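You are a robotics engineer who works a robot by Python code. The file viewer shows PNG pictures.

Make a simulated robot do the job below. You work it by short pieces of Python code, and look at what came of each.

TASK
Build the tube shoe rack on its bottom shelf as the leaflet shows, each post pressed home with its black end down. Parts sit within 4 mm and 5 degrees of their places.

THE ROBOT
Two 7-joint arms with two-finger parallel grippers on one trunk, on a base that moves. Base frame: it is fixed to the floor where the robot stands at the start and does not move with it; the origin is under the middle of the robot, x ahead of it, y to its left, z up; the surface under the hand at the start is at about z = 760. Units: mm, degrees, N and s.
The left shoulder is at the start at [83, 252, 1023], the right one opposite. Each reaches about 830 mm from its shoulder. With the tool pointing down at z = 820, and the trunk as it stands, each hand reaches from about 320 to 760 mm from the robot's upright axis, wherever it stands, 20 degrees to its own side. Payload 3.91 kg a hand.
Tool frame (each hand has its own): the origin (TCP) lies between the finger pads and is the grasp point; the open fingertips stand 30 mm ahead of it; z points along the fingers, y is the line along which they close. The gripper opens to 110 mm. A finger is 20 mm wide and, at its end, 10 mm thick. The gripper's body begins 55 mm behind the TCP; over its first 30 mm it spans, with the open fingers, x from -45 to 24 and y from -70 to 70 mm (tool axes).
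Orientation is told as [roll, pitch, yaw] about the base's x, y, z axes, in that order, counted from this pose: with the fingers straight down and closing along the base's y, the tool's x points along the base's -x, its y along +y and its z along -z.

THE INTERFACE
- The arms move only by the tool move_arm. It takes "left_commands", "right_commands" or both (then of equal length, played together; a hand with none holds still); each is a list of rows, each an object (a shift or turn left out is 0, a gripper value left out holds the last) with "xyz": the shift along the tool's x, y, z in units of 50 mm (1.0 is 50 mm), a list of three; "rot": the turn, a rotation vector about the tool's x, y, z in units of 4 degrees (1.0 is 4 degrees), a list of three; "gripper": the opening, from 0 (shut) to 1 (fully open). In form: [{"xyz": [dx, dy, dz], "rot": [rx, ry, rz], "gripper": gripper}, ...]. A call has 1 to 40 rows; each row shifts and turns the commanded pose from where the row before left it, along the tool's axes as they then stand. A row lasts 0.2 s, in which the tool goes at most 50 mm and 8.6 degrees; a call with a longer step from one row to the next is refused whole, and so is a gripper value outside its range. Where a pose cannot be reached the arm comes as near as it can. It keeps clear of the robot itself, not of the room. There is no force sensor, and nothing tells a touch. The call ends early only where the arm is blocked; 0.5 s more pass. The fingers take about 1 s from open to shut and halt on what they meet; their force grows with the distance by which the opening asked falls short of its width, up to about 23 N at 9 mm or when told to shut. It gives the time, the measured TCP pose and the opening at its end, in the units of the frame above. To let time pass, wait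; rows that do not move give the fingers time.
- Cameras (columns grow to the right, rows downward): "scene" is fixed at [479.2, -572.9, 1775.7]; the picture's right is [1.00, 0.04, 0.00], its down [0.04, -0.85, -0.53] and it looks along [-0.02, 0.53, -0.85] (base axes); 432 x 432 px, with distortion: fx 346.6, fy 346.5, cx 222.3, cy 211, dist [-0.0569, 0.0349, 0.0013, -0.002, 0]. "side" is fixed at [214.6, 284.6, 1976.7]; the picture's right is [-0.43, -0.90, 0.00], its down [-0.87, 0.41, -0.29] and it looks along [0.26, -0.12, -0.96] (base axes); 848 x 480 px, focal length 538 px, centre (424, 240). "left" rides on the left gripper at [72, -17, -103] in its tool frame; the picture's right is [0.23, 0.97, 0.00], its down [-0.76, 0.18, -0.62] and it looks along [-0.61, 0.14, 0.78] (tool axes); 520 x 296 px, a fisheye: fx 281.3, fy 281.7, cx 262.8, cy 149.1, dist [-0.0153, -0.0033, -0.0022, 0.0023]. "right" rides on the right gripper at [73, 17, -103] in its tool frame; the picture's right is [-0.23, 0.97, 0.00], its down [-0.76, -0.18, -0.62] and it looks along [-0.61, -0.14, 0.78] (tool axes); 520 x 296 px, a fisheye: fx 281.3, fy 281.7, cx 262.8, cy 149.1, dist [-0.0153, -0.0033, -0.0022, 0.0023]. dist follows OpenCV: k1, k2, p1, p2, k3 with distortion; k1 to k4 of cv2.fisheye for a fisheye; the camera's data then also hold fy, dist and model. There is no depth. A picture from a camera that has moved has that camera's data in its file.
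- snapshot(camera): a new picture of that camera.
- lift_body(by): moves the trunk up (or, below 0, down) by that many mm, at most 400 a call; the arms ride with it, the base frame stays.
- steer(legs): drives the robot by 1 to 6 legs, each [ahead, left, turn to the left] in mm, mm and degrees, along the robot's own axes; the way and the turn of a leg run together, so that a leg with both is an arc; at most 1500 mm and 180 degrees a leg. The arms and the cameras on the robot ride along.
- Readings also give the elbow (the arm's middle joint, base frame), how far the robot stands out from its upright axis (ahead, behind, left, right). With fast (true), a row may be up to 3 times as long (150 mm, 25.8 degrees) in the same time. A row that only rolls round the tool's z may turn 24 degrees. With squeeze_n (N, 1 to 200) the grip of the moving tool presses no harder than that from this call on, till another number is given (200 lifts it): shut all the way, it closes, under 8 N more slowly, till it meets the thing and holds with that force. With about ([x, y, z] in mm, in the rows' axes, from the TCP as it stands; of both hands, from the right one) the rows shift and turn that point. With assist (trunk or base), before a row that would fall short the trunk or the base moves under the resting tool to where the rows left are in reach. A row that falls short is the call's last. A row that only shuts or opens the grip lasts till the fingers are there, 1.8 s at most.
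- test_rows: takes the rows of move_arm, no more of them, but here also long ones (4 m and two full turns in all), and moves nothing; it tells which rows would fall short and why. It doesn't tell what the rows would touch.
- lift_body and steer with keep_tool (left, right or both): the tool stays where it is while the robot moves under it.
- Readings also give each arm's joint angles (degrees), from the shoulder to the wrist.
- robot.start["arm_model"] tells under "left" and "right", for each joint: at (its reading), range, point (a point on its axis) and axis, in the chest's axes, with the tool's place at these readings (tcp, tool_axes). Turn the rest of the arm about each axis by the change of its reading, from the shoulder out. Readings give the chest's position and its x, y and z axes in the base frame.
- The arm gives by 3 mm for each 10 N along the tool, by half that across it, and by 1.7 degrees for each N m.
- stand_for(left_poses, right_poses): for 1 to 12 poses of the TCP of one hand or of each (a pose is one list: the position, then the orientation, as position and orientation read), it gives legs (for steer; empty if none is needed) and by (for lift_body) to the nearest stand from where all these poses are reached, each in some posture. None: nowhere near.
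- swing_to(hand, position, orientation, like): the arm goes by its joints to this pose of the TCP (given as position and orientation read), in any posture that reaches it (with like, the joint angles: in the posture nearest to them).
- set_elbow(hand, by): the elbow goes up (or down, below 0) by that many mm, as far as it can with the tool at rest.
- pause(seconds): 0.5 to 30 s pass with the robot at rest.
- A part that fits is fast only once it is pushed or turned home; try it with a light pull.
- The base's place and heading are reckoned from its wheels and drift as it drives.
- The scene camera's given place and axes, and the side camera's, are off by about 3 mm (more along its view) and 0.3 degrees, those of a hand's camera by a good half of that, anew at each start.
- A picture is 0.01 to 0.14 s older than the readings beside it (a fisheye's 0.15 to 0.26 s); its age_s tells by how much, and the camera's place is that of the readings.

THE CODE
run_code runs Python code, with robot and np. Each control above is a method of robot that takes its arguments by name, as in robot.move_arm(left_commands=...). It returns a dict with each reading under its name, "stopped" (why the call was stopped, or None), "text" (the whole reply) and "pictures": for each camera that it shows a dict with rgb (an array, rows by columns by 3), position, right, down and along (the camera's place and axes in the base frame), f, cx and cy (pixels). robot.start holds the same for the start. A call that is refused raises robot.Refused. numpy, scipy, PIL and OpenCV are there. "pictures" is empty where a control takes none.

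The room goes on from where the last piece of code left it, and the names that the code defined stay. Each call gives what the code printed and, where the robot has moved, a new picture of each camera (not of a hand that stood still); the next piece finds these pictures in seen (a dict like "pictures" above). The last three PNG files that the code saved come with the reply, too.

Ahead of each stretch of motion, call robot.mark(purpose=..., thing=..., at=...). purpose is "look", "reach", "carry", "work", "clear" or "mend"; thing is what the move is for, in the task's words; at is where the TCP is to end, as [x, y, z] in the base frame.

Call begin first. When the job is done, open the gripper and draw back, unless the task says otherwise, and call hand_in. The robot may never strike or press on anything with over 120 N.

Request:
begin()

```text
The code runs in /workdir/runs/start0.
t: 0.0
left_position: [398.3, 167.0, 1121.4]
left_orientation: [-0.1, 0.0, 0.1]
left_grip_width: 110.1
left_joint angles: [153.0, 36.9, -71.9, 105.3, -55.6, 115.2, -99.9]
left_elbow: [331.2, 429.9, 1167.4]
right_position: [334.9, -146.4, 1085.8]
right_orientation: [-0.1, 0.0, 0.0]
right_grip_width: 109.9
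right_joint angles: [142.7, 34.1, -58.8, 120.2, -52.8, 115.2, -80.9]
right_elbow: [354.7, -422.2, 1130.5]
trunk travel left (down, up): [-283.0, 231.0]
robot x, y, heading: [1.8, -2.0, -0.0]
stands out: [445.0, 318.0, 501.0, 493.0]
chest position: [66.9, -0.5, 1033.5]
chest axes: [[0.8243, 0.0, -0.5661], [0.0, 1.0, 0.0], [0.5661, 0.0, 0.8243]]
at 0 s; pictures: scene, right, left, side
```

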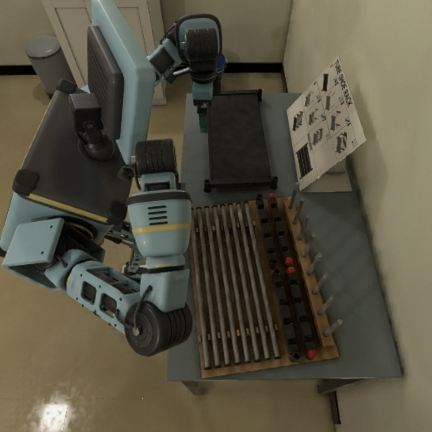

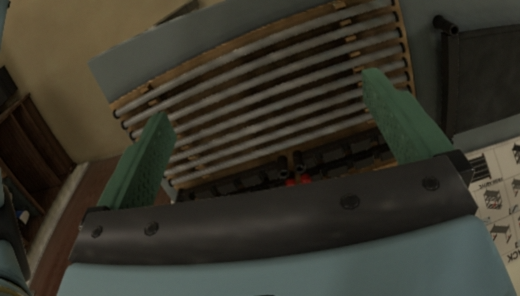

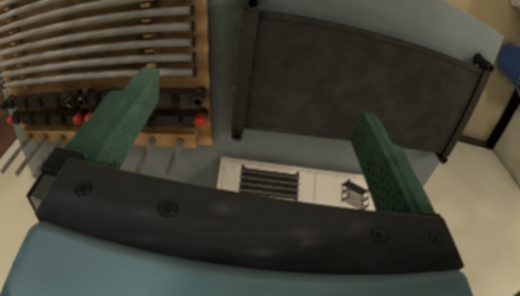

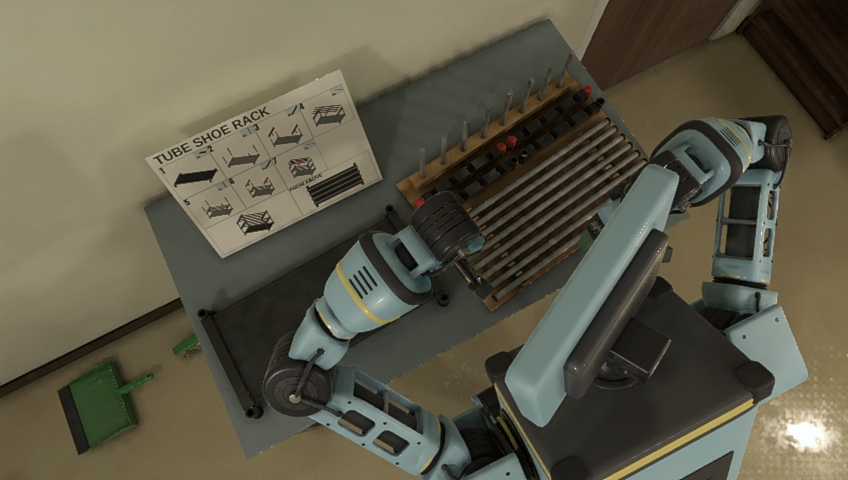

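```python
import cv2, json
from PIL import Image
print(robot.start.keys())
for k,v in robot.start.items():
    if k not in('pictures','text'): print(k, v)
P=robot.start['pictures']
for k,v in P.items():
    print(k,{a:(b if a!='rgb' else b.shape) for a,b in v.items()})
def crop(pic,x0,y0,x1,y1,s,name,gamma=1.0,rot=0):
    im=pic['rgb'] if isinstance(pic,dict) else pic
    c=im[y0:y1,x0:x1]
    c=cv2.resize(c,None,fx=s,fy=s,interpolation=cv2.INTER_CUBIC)
    if gamma!=1.0: c=(255*(c/255.)**gamma).astype(np.uint8)
    Image.fromarray(c).rotate(rot,expand=True,resample=Image.BICUBIC).save(name)
crop(P['side'],135,55,395,270,6,'a.png',rot=-22)
crop(P['side'],380,30,690,320,5,'b.png',0.7)
crop(P['scene'],160,50,410,400,4,'c.png',0.7)
```

```text
dict_keys(['stopped', 'text', 't', 'left_position', 'left_orientation', 'left_grip_width', 'left_joint angles', 'left_elbow', 'right_position', 'right_orientation', 'right_grip_width', 'right_joint angles', 'right_elbow', 'trunk travel left (down, up)', 'robot x, y, heading', 'stands out', 'chest position', 'chest axes', 'pictures', 'arm_model'])
stopped None
t 0.0
left_position [398.3, 167.0, 1121.4]
left_orientation [-0.1, 0.0, 0.1]
left_grip_width 110.1
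left_joint angles [153.0, 36.9, -71.9, 105.3, -55.6, 115.2, -99.9]
left_elbow [331.2, 429.9, 1167.4]
right_position [334.9, -146.4, 1085.8]
right_orientation [-0.1, 0.0, 0.0]
right_grip_width 109.9
right_joint angles [142.7, 34.1, -58.8, 120.2, -52.8, 115.2, -80.9]
right_elbow [354.7, -422.2, 1130.5]
trunk travel left (down, up) [-283.0, 231.0]
robot x, y, heading [1.8, -2.0, -0.0]
stands out [445.0, 318.0, 501.0, 493.0]
chest position [66.9, -0.5, 1033.5]
chest axes [[0.8243, 0.0, -0.5661], [0.0, 1.0, 0.0], [0.5661, 0.0, 0.8243]]
arm_model {'left': {'at': [152.99, 36.93, -71.92, 105.28, -55.56, 115.16, -99.87], 'range': [[-66.0, 170.0], [-23.0, 147.0], [-147.0, 147.0], [2.0, 144.0], [-164.0, 164.0], [-115.0, 115.0], [-172.0, 172.0]], 'point': [[20.0, 182.0, 0.0], [20.0, 252.0, 0.0], [56.3, 312.0, 71.1], [140.3, 429.1, 256.5], [139.7, 352.9, 325.4], [116.3, 166.7, 417.2], [147.4, 166.7, 371.8]], 'axis': [[0.0, -1.0, 0.0], [-0.8909, 0.0, 0.4542], [-0.3631, -0.6008, -0.7122], [0.9316, -0.248, -0.2657], [0.1121, 0.8914, -0.4391], [0.8121, 0.1725, 0.5575], [-0.566, 0.0003, 0.8244]], 'slides': [False, False, False, False, False, False, False], 'tcp': [223.8, 166.6, 260.5], 'tool_axes': [[-0.8244, -0.0011, -0.566], [-0.0008, 1.0, -0.0009], [0.566, -0.0003, -0.8244]]}, 'right': {'at': [142.74, 34.11, -58.77, 120.24, -52.79, 115.16, -80.9], 'range': [[-66.0, 170.0], [-23.0, 147.0], [-147.0, 147.0], [2.0, 144.0], [-164.0, 164.0], [-115.0, 115.0], [-172.0, 172.0]], 'point': [[20.0, -182.0, 0.0], [20.0, -252.0, 0.0], [70.0, -308.0, 65.8], [183.1, -417.4, 240.2], [159.1, -333.4, 294.2], [84.3, -146.6, 350.4], [115.4, -146.6, 305.1]], 'axis': [[0.0, -1.0, 0.0], [0.7959, 0.0, -0.6054], [0.5012, -0.5608, 0.659], [-0.8566, -0.4293, 0.2862], [-0.3582, 0.894, 0.2691], [-0.8138, -0.1577, -0.5593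], [0.5664, -0.0006, -0.8241]], 'slides': [False, False, False, False, False, False, False], 'tcp': [191.9, -146.7, 193.9], 'tool_axes': [[-0.8241, 0.0006, -0.5664], [0.0008, 1.0, -0.0002], [0.5664, -0.0006, -0.8241]]}}
scene {'position': array([ 479.2, -572.9, 1775.7]), 'right': array([0.9991, 0.0428, 0.    ]), 'down': array([ 0.0362, -0.8471, -0.5302]), 'along': array([-0.0227,  0.5297, -0.8479]), 'f': 346.6, 'cx': 222.3, 'cy': 211.0, 'fy': 346.5, 'dist': array([-0.0569,  0.0349,  0.0013, -0.002 ,  0.    ]), 'model': 'radial', 'age_s': 0.103, 'rgb': (432, 432, 3)}
right {'position': array([ 265. , -128.9, 1189.3]), 'right': array([ 0.2283,  0.9736, -0.0011]), 'down': array([ 0.7607, -0.1777,  0.6243]), 'along': array([ 0.6076, -0.1433, -0.7811]), 'f': 281.3, 'cx': 262.8, 'cy': 149.1, 'fy': 281.7, 'dist': array([-0.0153, -0.0033, -0.0022,  0.0023]), 'model': 'fisheye', 'age_s': 0.214, 'rgb': (296, 520, 3)}
left {'position': array([ 326.4,  149.1, 1226.9]), 'right': array([-2.287e-01,  9.735e-01,  7.000e-04]), 'down': array([0.762 , 0.1785, 0.6225]), 'along': array([ 0.6059,  0.143 , -0.7827]), 'f': 281.3, 'cx': 262.8, 'cy': 149.1, 'fy': 281.7, 'dist': array([-0.0153, -0.0033, -0.0022,  0.0023]), 'model': 'fisheye', 'age_s': 0.228, 'rgb': (296, 520, 3)}
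side {'position': array([ 214.6,  284.6, 1976.7]), 'right': array([-0.4293, -0.9031,  0.    ]), 'down': array([-0.8655,  0.4114, -0.2858]), 'along': array([ 0.2581, -0.1227, -0.9583]), 'f': 538.4, 'cx': 424.0, 'cy': 240.0, 'age_s': 0.102, 'rgb': (480, 848, 3)}
at 0 s; pictures: a.png, b.png, c.png
```

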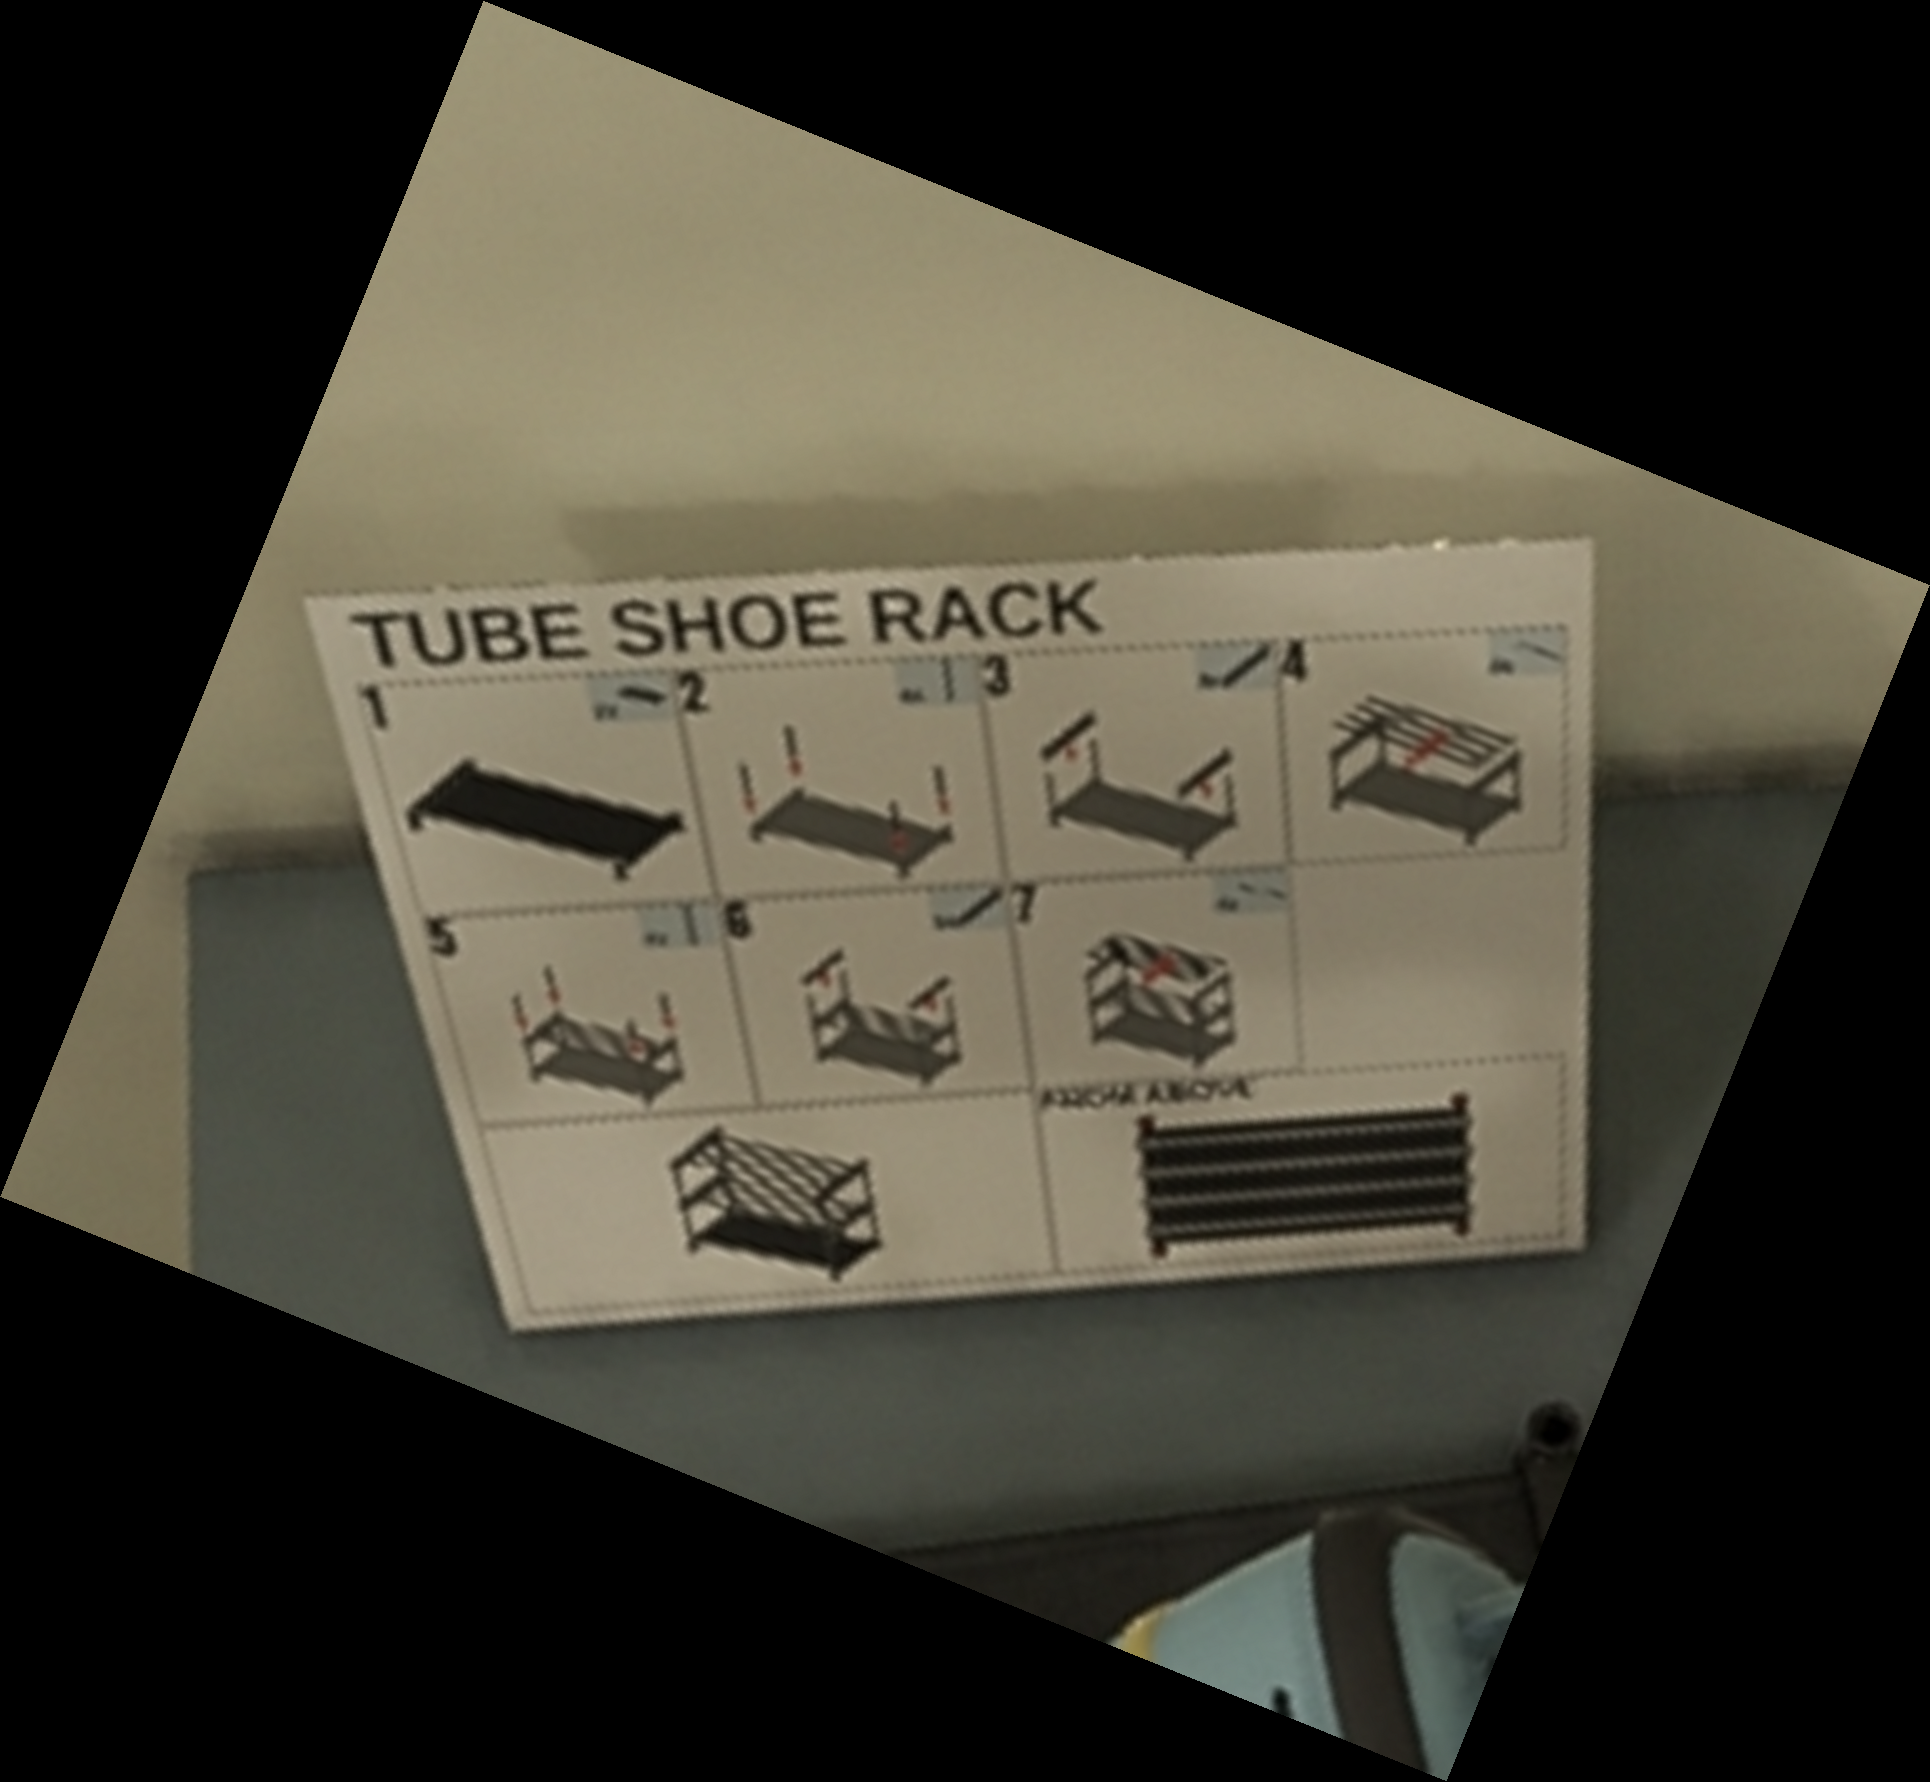

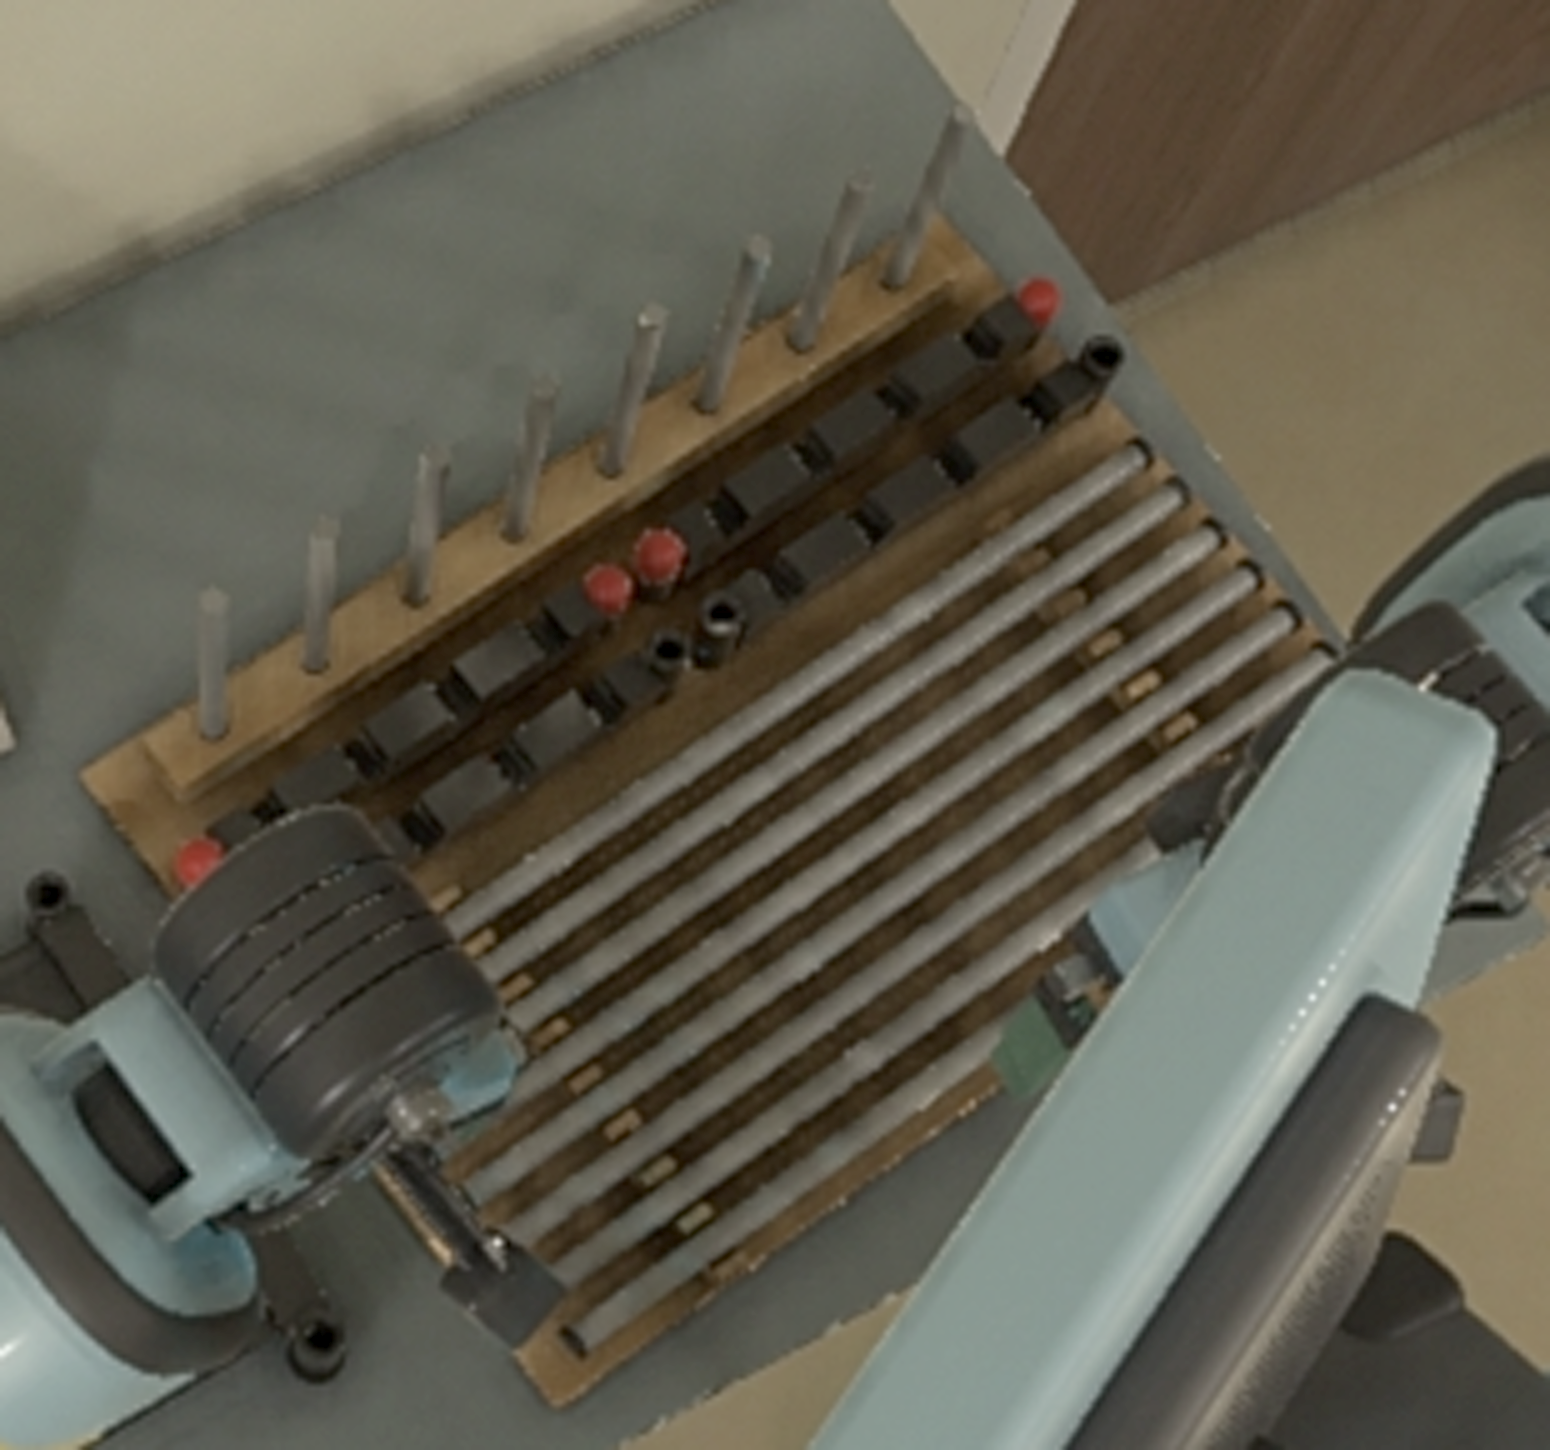

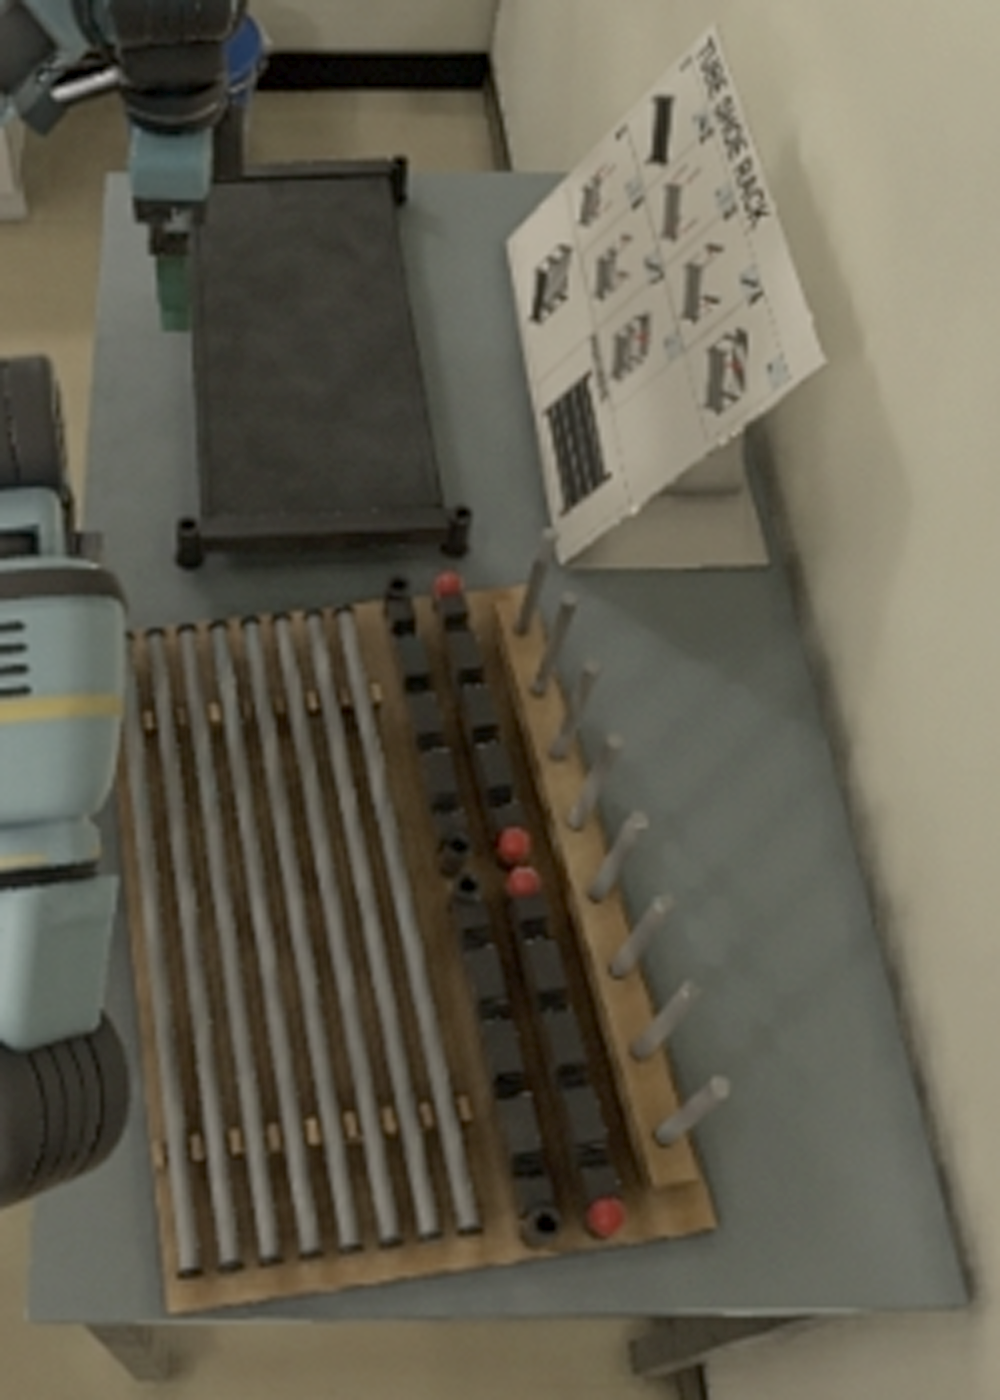

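```python
from scipy.spatial.transform import Rotation as Rot
from scipy.optimize import least_squares
def camR(c): return np.array([c['right'],c['down'],c['along']],float)
def Kof(c): return np.array([[c['f'],0,c['cx']],[0,c.get('fy',c['f']),c['cy']],[0,0,1.]])
def proj(c,X):
    X=np.atleast_2d(np.array(X,float)); Y=(X-c['position'])@camR(c).T
    m=c.get('model'); f=c['f']; fy=c.get('fy',f)
    if m=='fisheye':
        r=np.hypot(Y[:,0],Y[:,1]); th=np.arctan2(r,Y[:,2]); k=c['dist']
        td=th*(1+k[0]*th**2+k[1]*th**4+k[2]*th**6+k[3]*th**8)
        s=td/np.maximum(r,1e-9); x=Y[:,0]*s; y=Y[:,1]*s
    else:
        x=Y[:,0]/Y[:,2]; y=Y[:,1]/Y[:,2]
        if m=='radial':
            k1,k2,p1,p2,k3=c['dist']; r2=x*x+y*y; g=1+k1*r2+k2*r2**2+k3*r2**3
            x,y=x*g+2*p1*x*y+p2*(r2+2*x*x), y*g+p1*(r2+2*y*y)+2*p2*x*y
    return np.stack([f*x+c['cx'],fy*y+c['cy']],1)
def ray(c,uv):
    uv=np.atleast_2d(np.array(uv,float)); m=c.get('model'); f=c['f']; fy=c.get('fy',f)
    x=(uv[:,0]-c['cx'])/f; y=(uv[:,1]-c['cy'])/fy
    if m=='fisheye':
        td=np.hypot(x,y); th=td.copy(); k=c['dist']
        for _ in range(20): th=td/(1+k[0]*th**2+k[1]*th**4+k[2]*th**6+k[3]*th**8)
        s=np.sin(th)/np.maximum(td,1e-9); d=np.stack([x*s,y*s,np.cos(th)],1)
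    else:
        if m=='radial':
            p=cv2.undistortPoints(uv.reshape(-1,1,2),Kof(c),np.array(c['dist'])).reshape(-1,2); x,y=p[:,0],p[:,1]
        d=np.stack([x,y,np.ones_like(x)],1)
    d=d@np.linalg.inv(camR(c)).T
    return d/np.linalg.norm(d,axis=1)[:,None]
def atz(c,uv,z):
    d=ray(c,uv); t=(z-c['position'][2])/d[:,2]; return c['position']+d*t[:,None]
def tri(obs):
    A=np.zeros((3,3)); b=np.zeros(3)
    for c,uv in obs:
        d=ray(c,uv)[0]; M=np.eye(3)-np.outer(d,d); A+=M; b+=M@c['position']
    X=np.linalg.solve(A,b)
    return X,[np.round(proj(c,X)[0]-uv,1) for c,uv in obs]
def ortho(c,x0,x1,y0,y1,z,s=2.0,gamma=0.7,grid=50):
    # picture: up=+x, left=+y
    xs=np.arange(x1,x0,-1/s); ys=np.arange(y1,y0,-1/s)
    XX,YY=np.meshgrid(xs,ys,indexing='ij')
    uv=proj(c,np.stack([XX.ravel(),YY.ravel(),np.full(XX.size,z)],1)).astype(np.float32)
    im=cv2.remap(c['rgb'],uv[:,0].reshape(XX.shape),uv[:,1].reshape(XX.shape),cv2.INTER_CUBIC)
    im=(255*(im/255.)**gamma).astype(np.uint8).copy()
    if grid:
        for x in np.arange(np.ceil(x0/grid)*grid,x1,grid):
            r=int(round((x1-x)*s)); cv2.line(im,(0,r),(12,r),(255,255,0),1); cv2.putText(im,str(int(x)),(14,r+4),0,0.4,(255,255,0),1)
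        for y in np.arange(np.ceil(y0/grid)*grid,y1,grid):
            r=int(round((y1-y)*s)); cv2.line(im,(r,0),(r,12),(255,255,0),1); cv2.putText(im,str(int(y)),(r-12,24),0,0.4,(255,255,0),1)
    return im
def save(im,name): Image.fromarray(im).save(name)
np.set_printoptions(precision=1,suppress=True,linewidth=160)
S=[robot.snapshot(camera='side') for _ in range(3)]
print(S[0].keys())
ims=[s['pictures']['side']['rgb'].astype(float) for s in S]
print(np.abs(ims[0]-ims[1]).mean(),np.abs(ims[0]-P['side']['rgb']).mean(), [s.get('t') for s in S])
src=np.float32([[145,157],[341,69],[382,179],[224,257]])
H=cv2.getPerspectiveTransform(src,np.float32([[0,0],[1600,0],[1600,1130],[0,1130]]))
save(cv2.warpPerspective(np.mean(ims,0).astype(np.uint8),H,(1600,1130),flags=cv2.INTER_CUBIC),'a.png')
save(ortho(P['side'],200,900,-650,750,790,1.3),'b.png')
save(ortho(P['scene'],200,900,-650,750,790,1.3),'c.png')
```

```text
dict_keys(['stopped', 'text', 'taken', 'pictures'])
0.8044205319706499 0.8049773977987421 [None, None, None]
at 0 s; pictures: a.png, b.png, c.png
```

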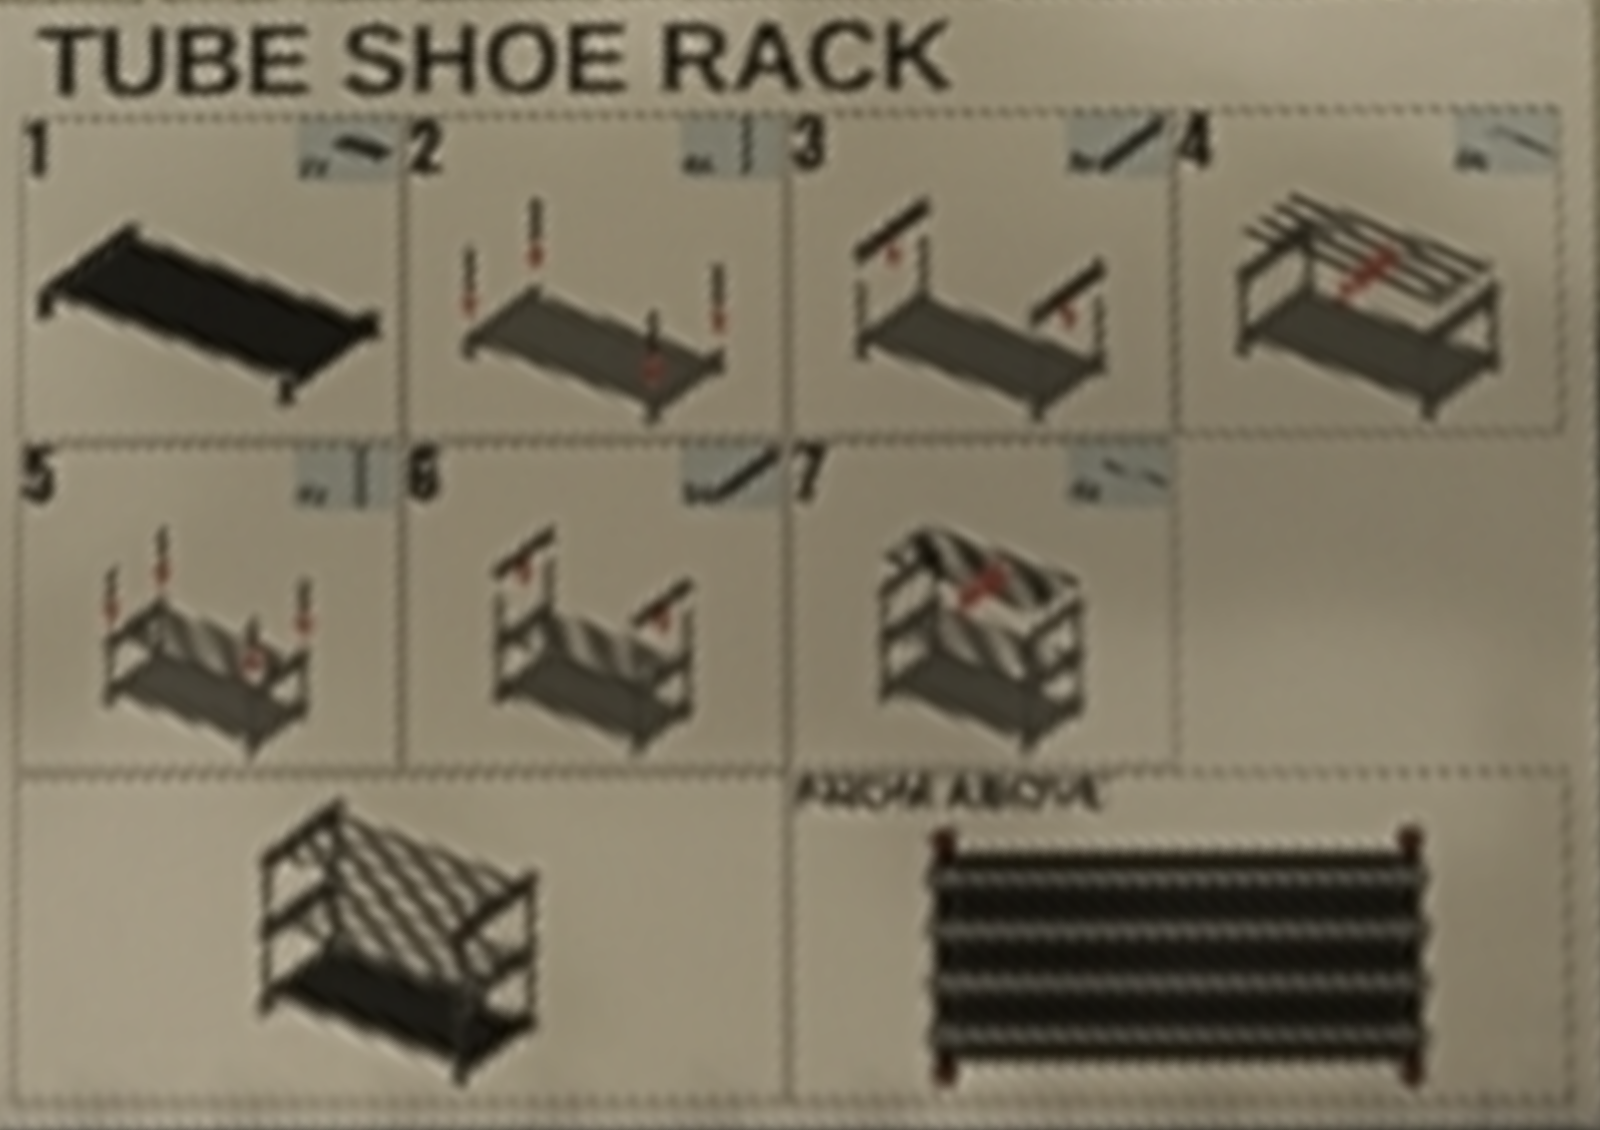

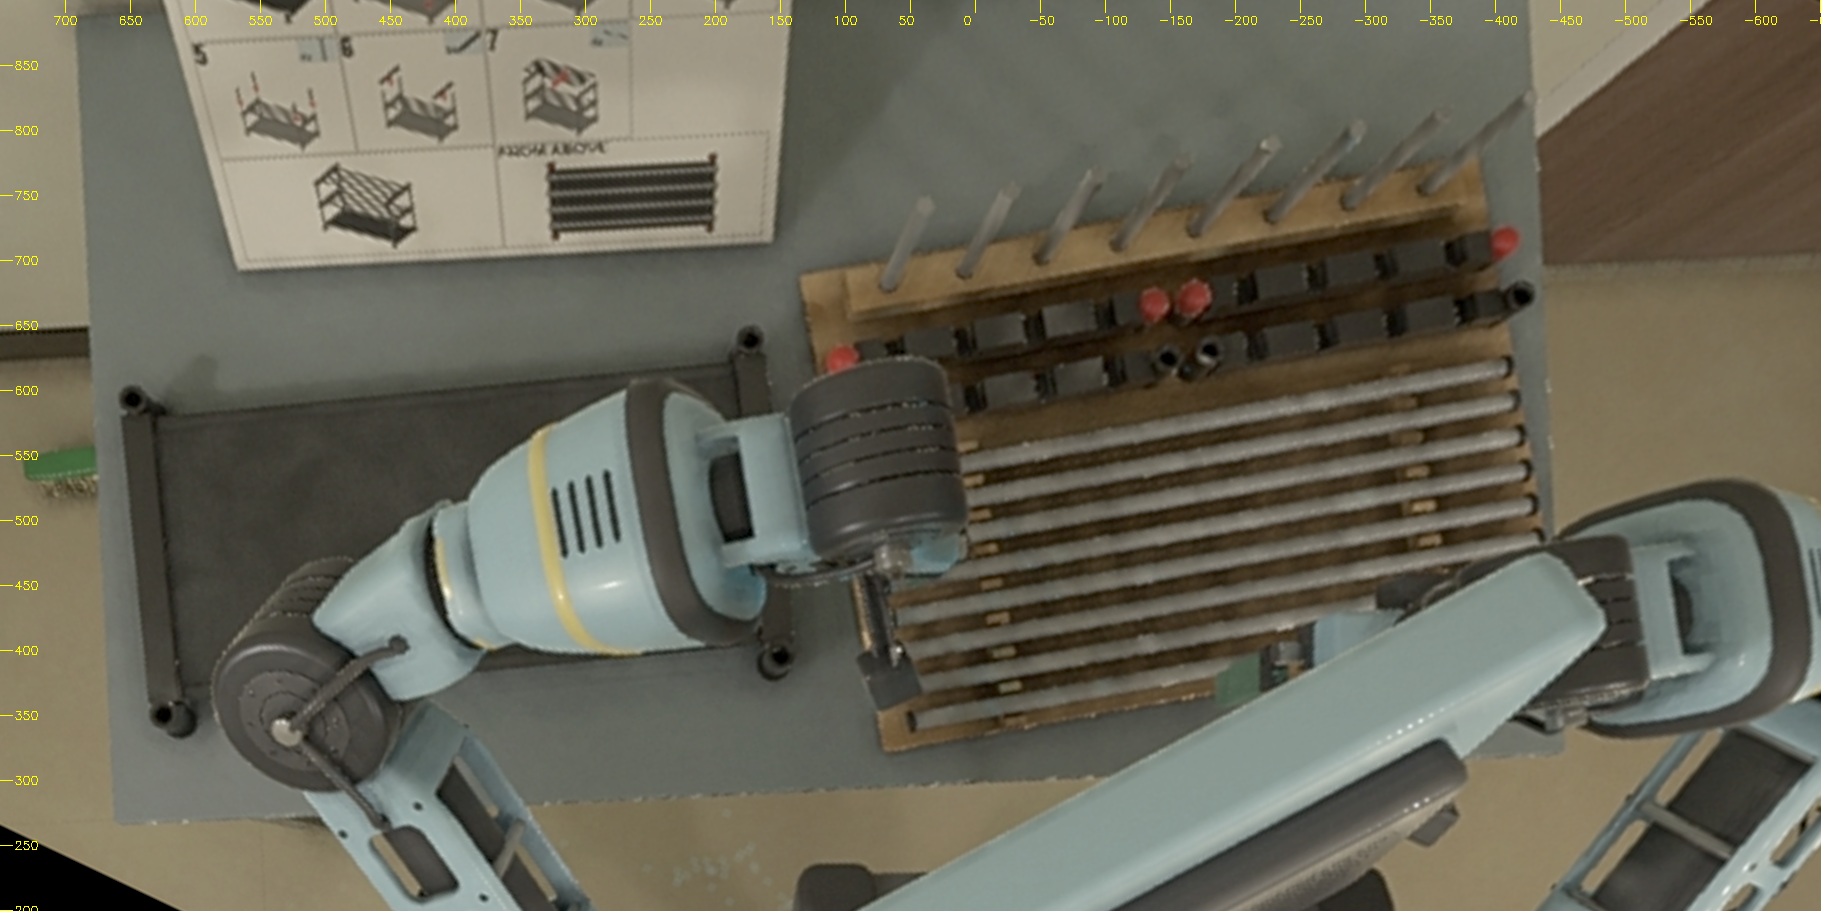

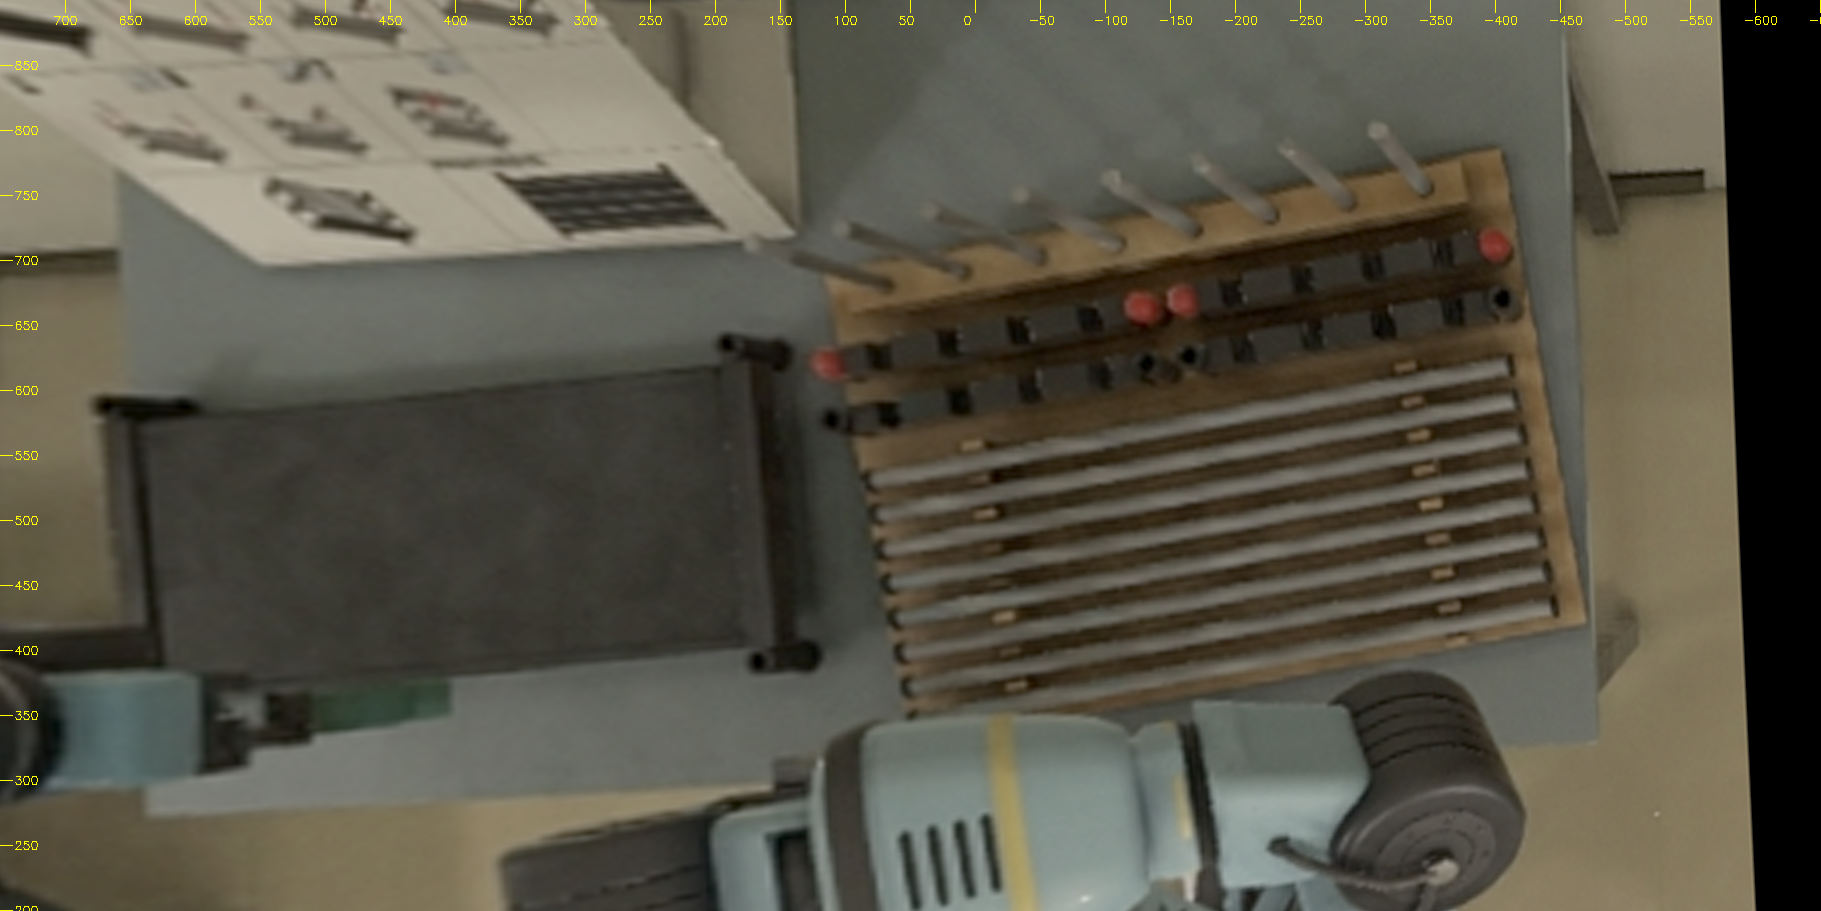

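```python
def zoom(pic,x0,y0,x1,y1,s,gamma=0.6,pts=None,step=10,gain=1.0,lines=None):
    im=pic['rgb']; x0,y0,x1,y1=[int(round(v)) for v in (x0,y0,x1,y1)]
    M=np.float32([[s,0,(-x0+0.5)*s-0.5],[0,s,(-y0+0.5)*s-0.5]])
    c=cv2.warpAffine(im.astype(np.float32),M,(int((x1-x0)*s),int((y1-y0)*s)),flags=cv2.INTER_CUBIC)
    c=(255*np.clip(gain*np.clip(c,0,255)/255.,0,1)**gamma).astype(np.uint8).copy()
    for x in range(int(np.ceil(x0/step)*step),x1,step):
        r=int((x-x0+0.5)*s); cv2.line(c,(r,0),(r,8),(255,255,0),1); cv2.putText(c,str(x),(r-12,20),0,0.4,(255,255,0),1)
    for y in range(int(np.ceil(y0/step)*step),y1,step):
        r=int((y-y0+0.5)*s); cv2.line(c,(0,r),(8,r),(255,255,0),1); cv2.putText(c,str(y),(10,r+4),0,0.4,(255,255,0),1)
    tp=lambda p:(int(round((p[0]-x0+0.5)*s-0.5)),int(round((p[1]-y0+0.5)*s-0.5)))
    if pts is not None:
        for p in np.atleast_2d(pts): cv2.circle(c,tp(p),2,(0,255,0),-1)
    if lines is not None:
        for L in lines:
            cv2.polylines(c,[np.array([tp(p) for p in L],np.int32)],False,(0,255,255),1,cv2.LINE_AA)
    return c
def tile(ims,n):
    h=max(i.shape[0] for i in ims); w=max(i.shape[1] for i in ims); rows=(len(ims)+n-1)//n
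    o=np.zeros((rows*(h+4),n*(w+4),3),np.uint8)
    for k,i in enumerate(ims): o[(k//n)*(h+4):(k//n)*(h+4)+i.shape[0],(k%n)*(w+4):(k%n)*(w+4)+i.shape[1]]=i
    return o
def avgsnap(cam,n=6):
    ps=[robot.snapshot(camera=cam)['pictures'][cam] for _ in range(n)]
    p=dict(ps[-1]); p['rgb']=np.mean([q['rgb'] for q in ps],0).astype(np.float32); return p
P0={k:avgsnap(k) for k in('side','scene','left','right')}
save(zoom(P0['left'],0,0,520,296,3.5,0.55,step=20),'a.png')
save(zoom(P0['right'],0,0,520,296,3.5,0.55,step=20),'b.png')
def around(c,X,r=16,s=12,**k):
    u=proj(c,X)[0]; return zoom(c,u[0]-r,u[1]-r,u[0]+r,u[1]+r,s,**k)
socks=[[635,175,805],[392,152,805],[590,645,805],[350,622,805]]
save(tile([around(P0[c],X,gamma=0.5) for c in('side','scene','left') for X in socks],4),'c.png')
```

```text
at 0 s; pictures: a.png, b.png, c.png
```

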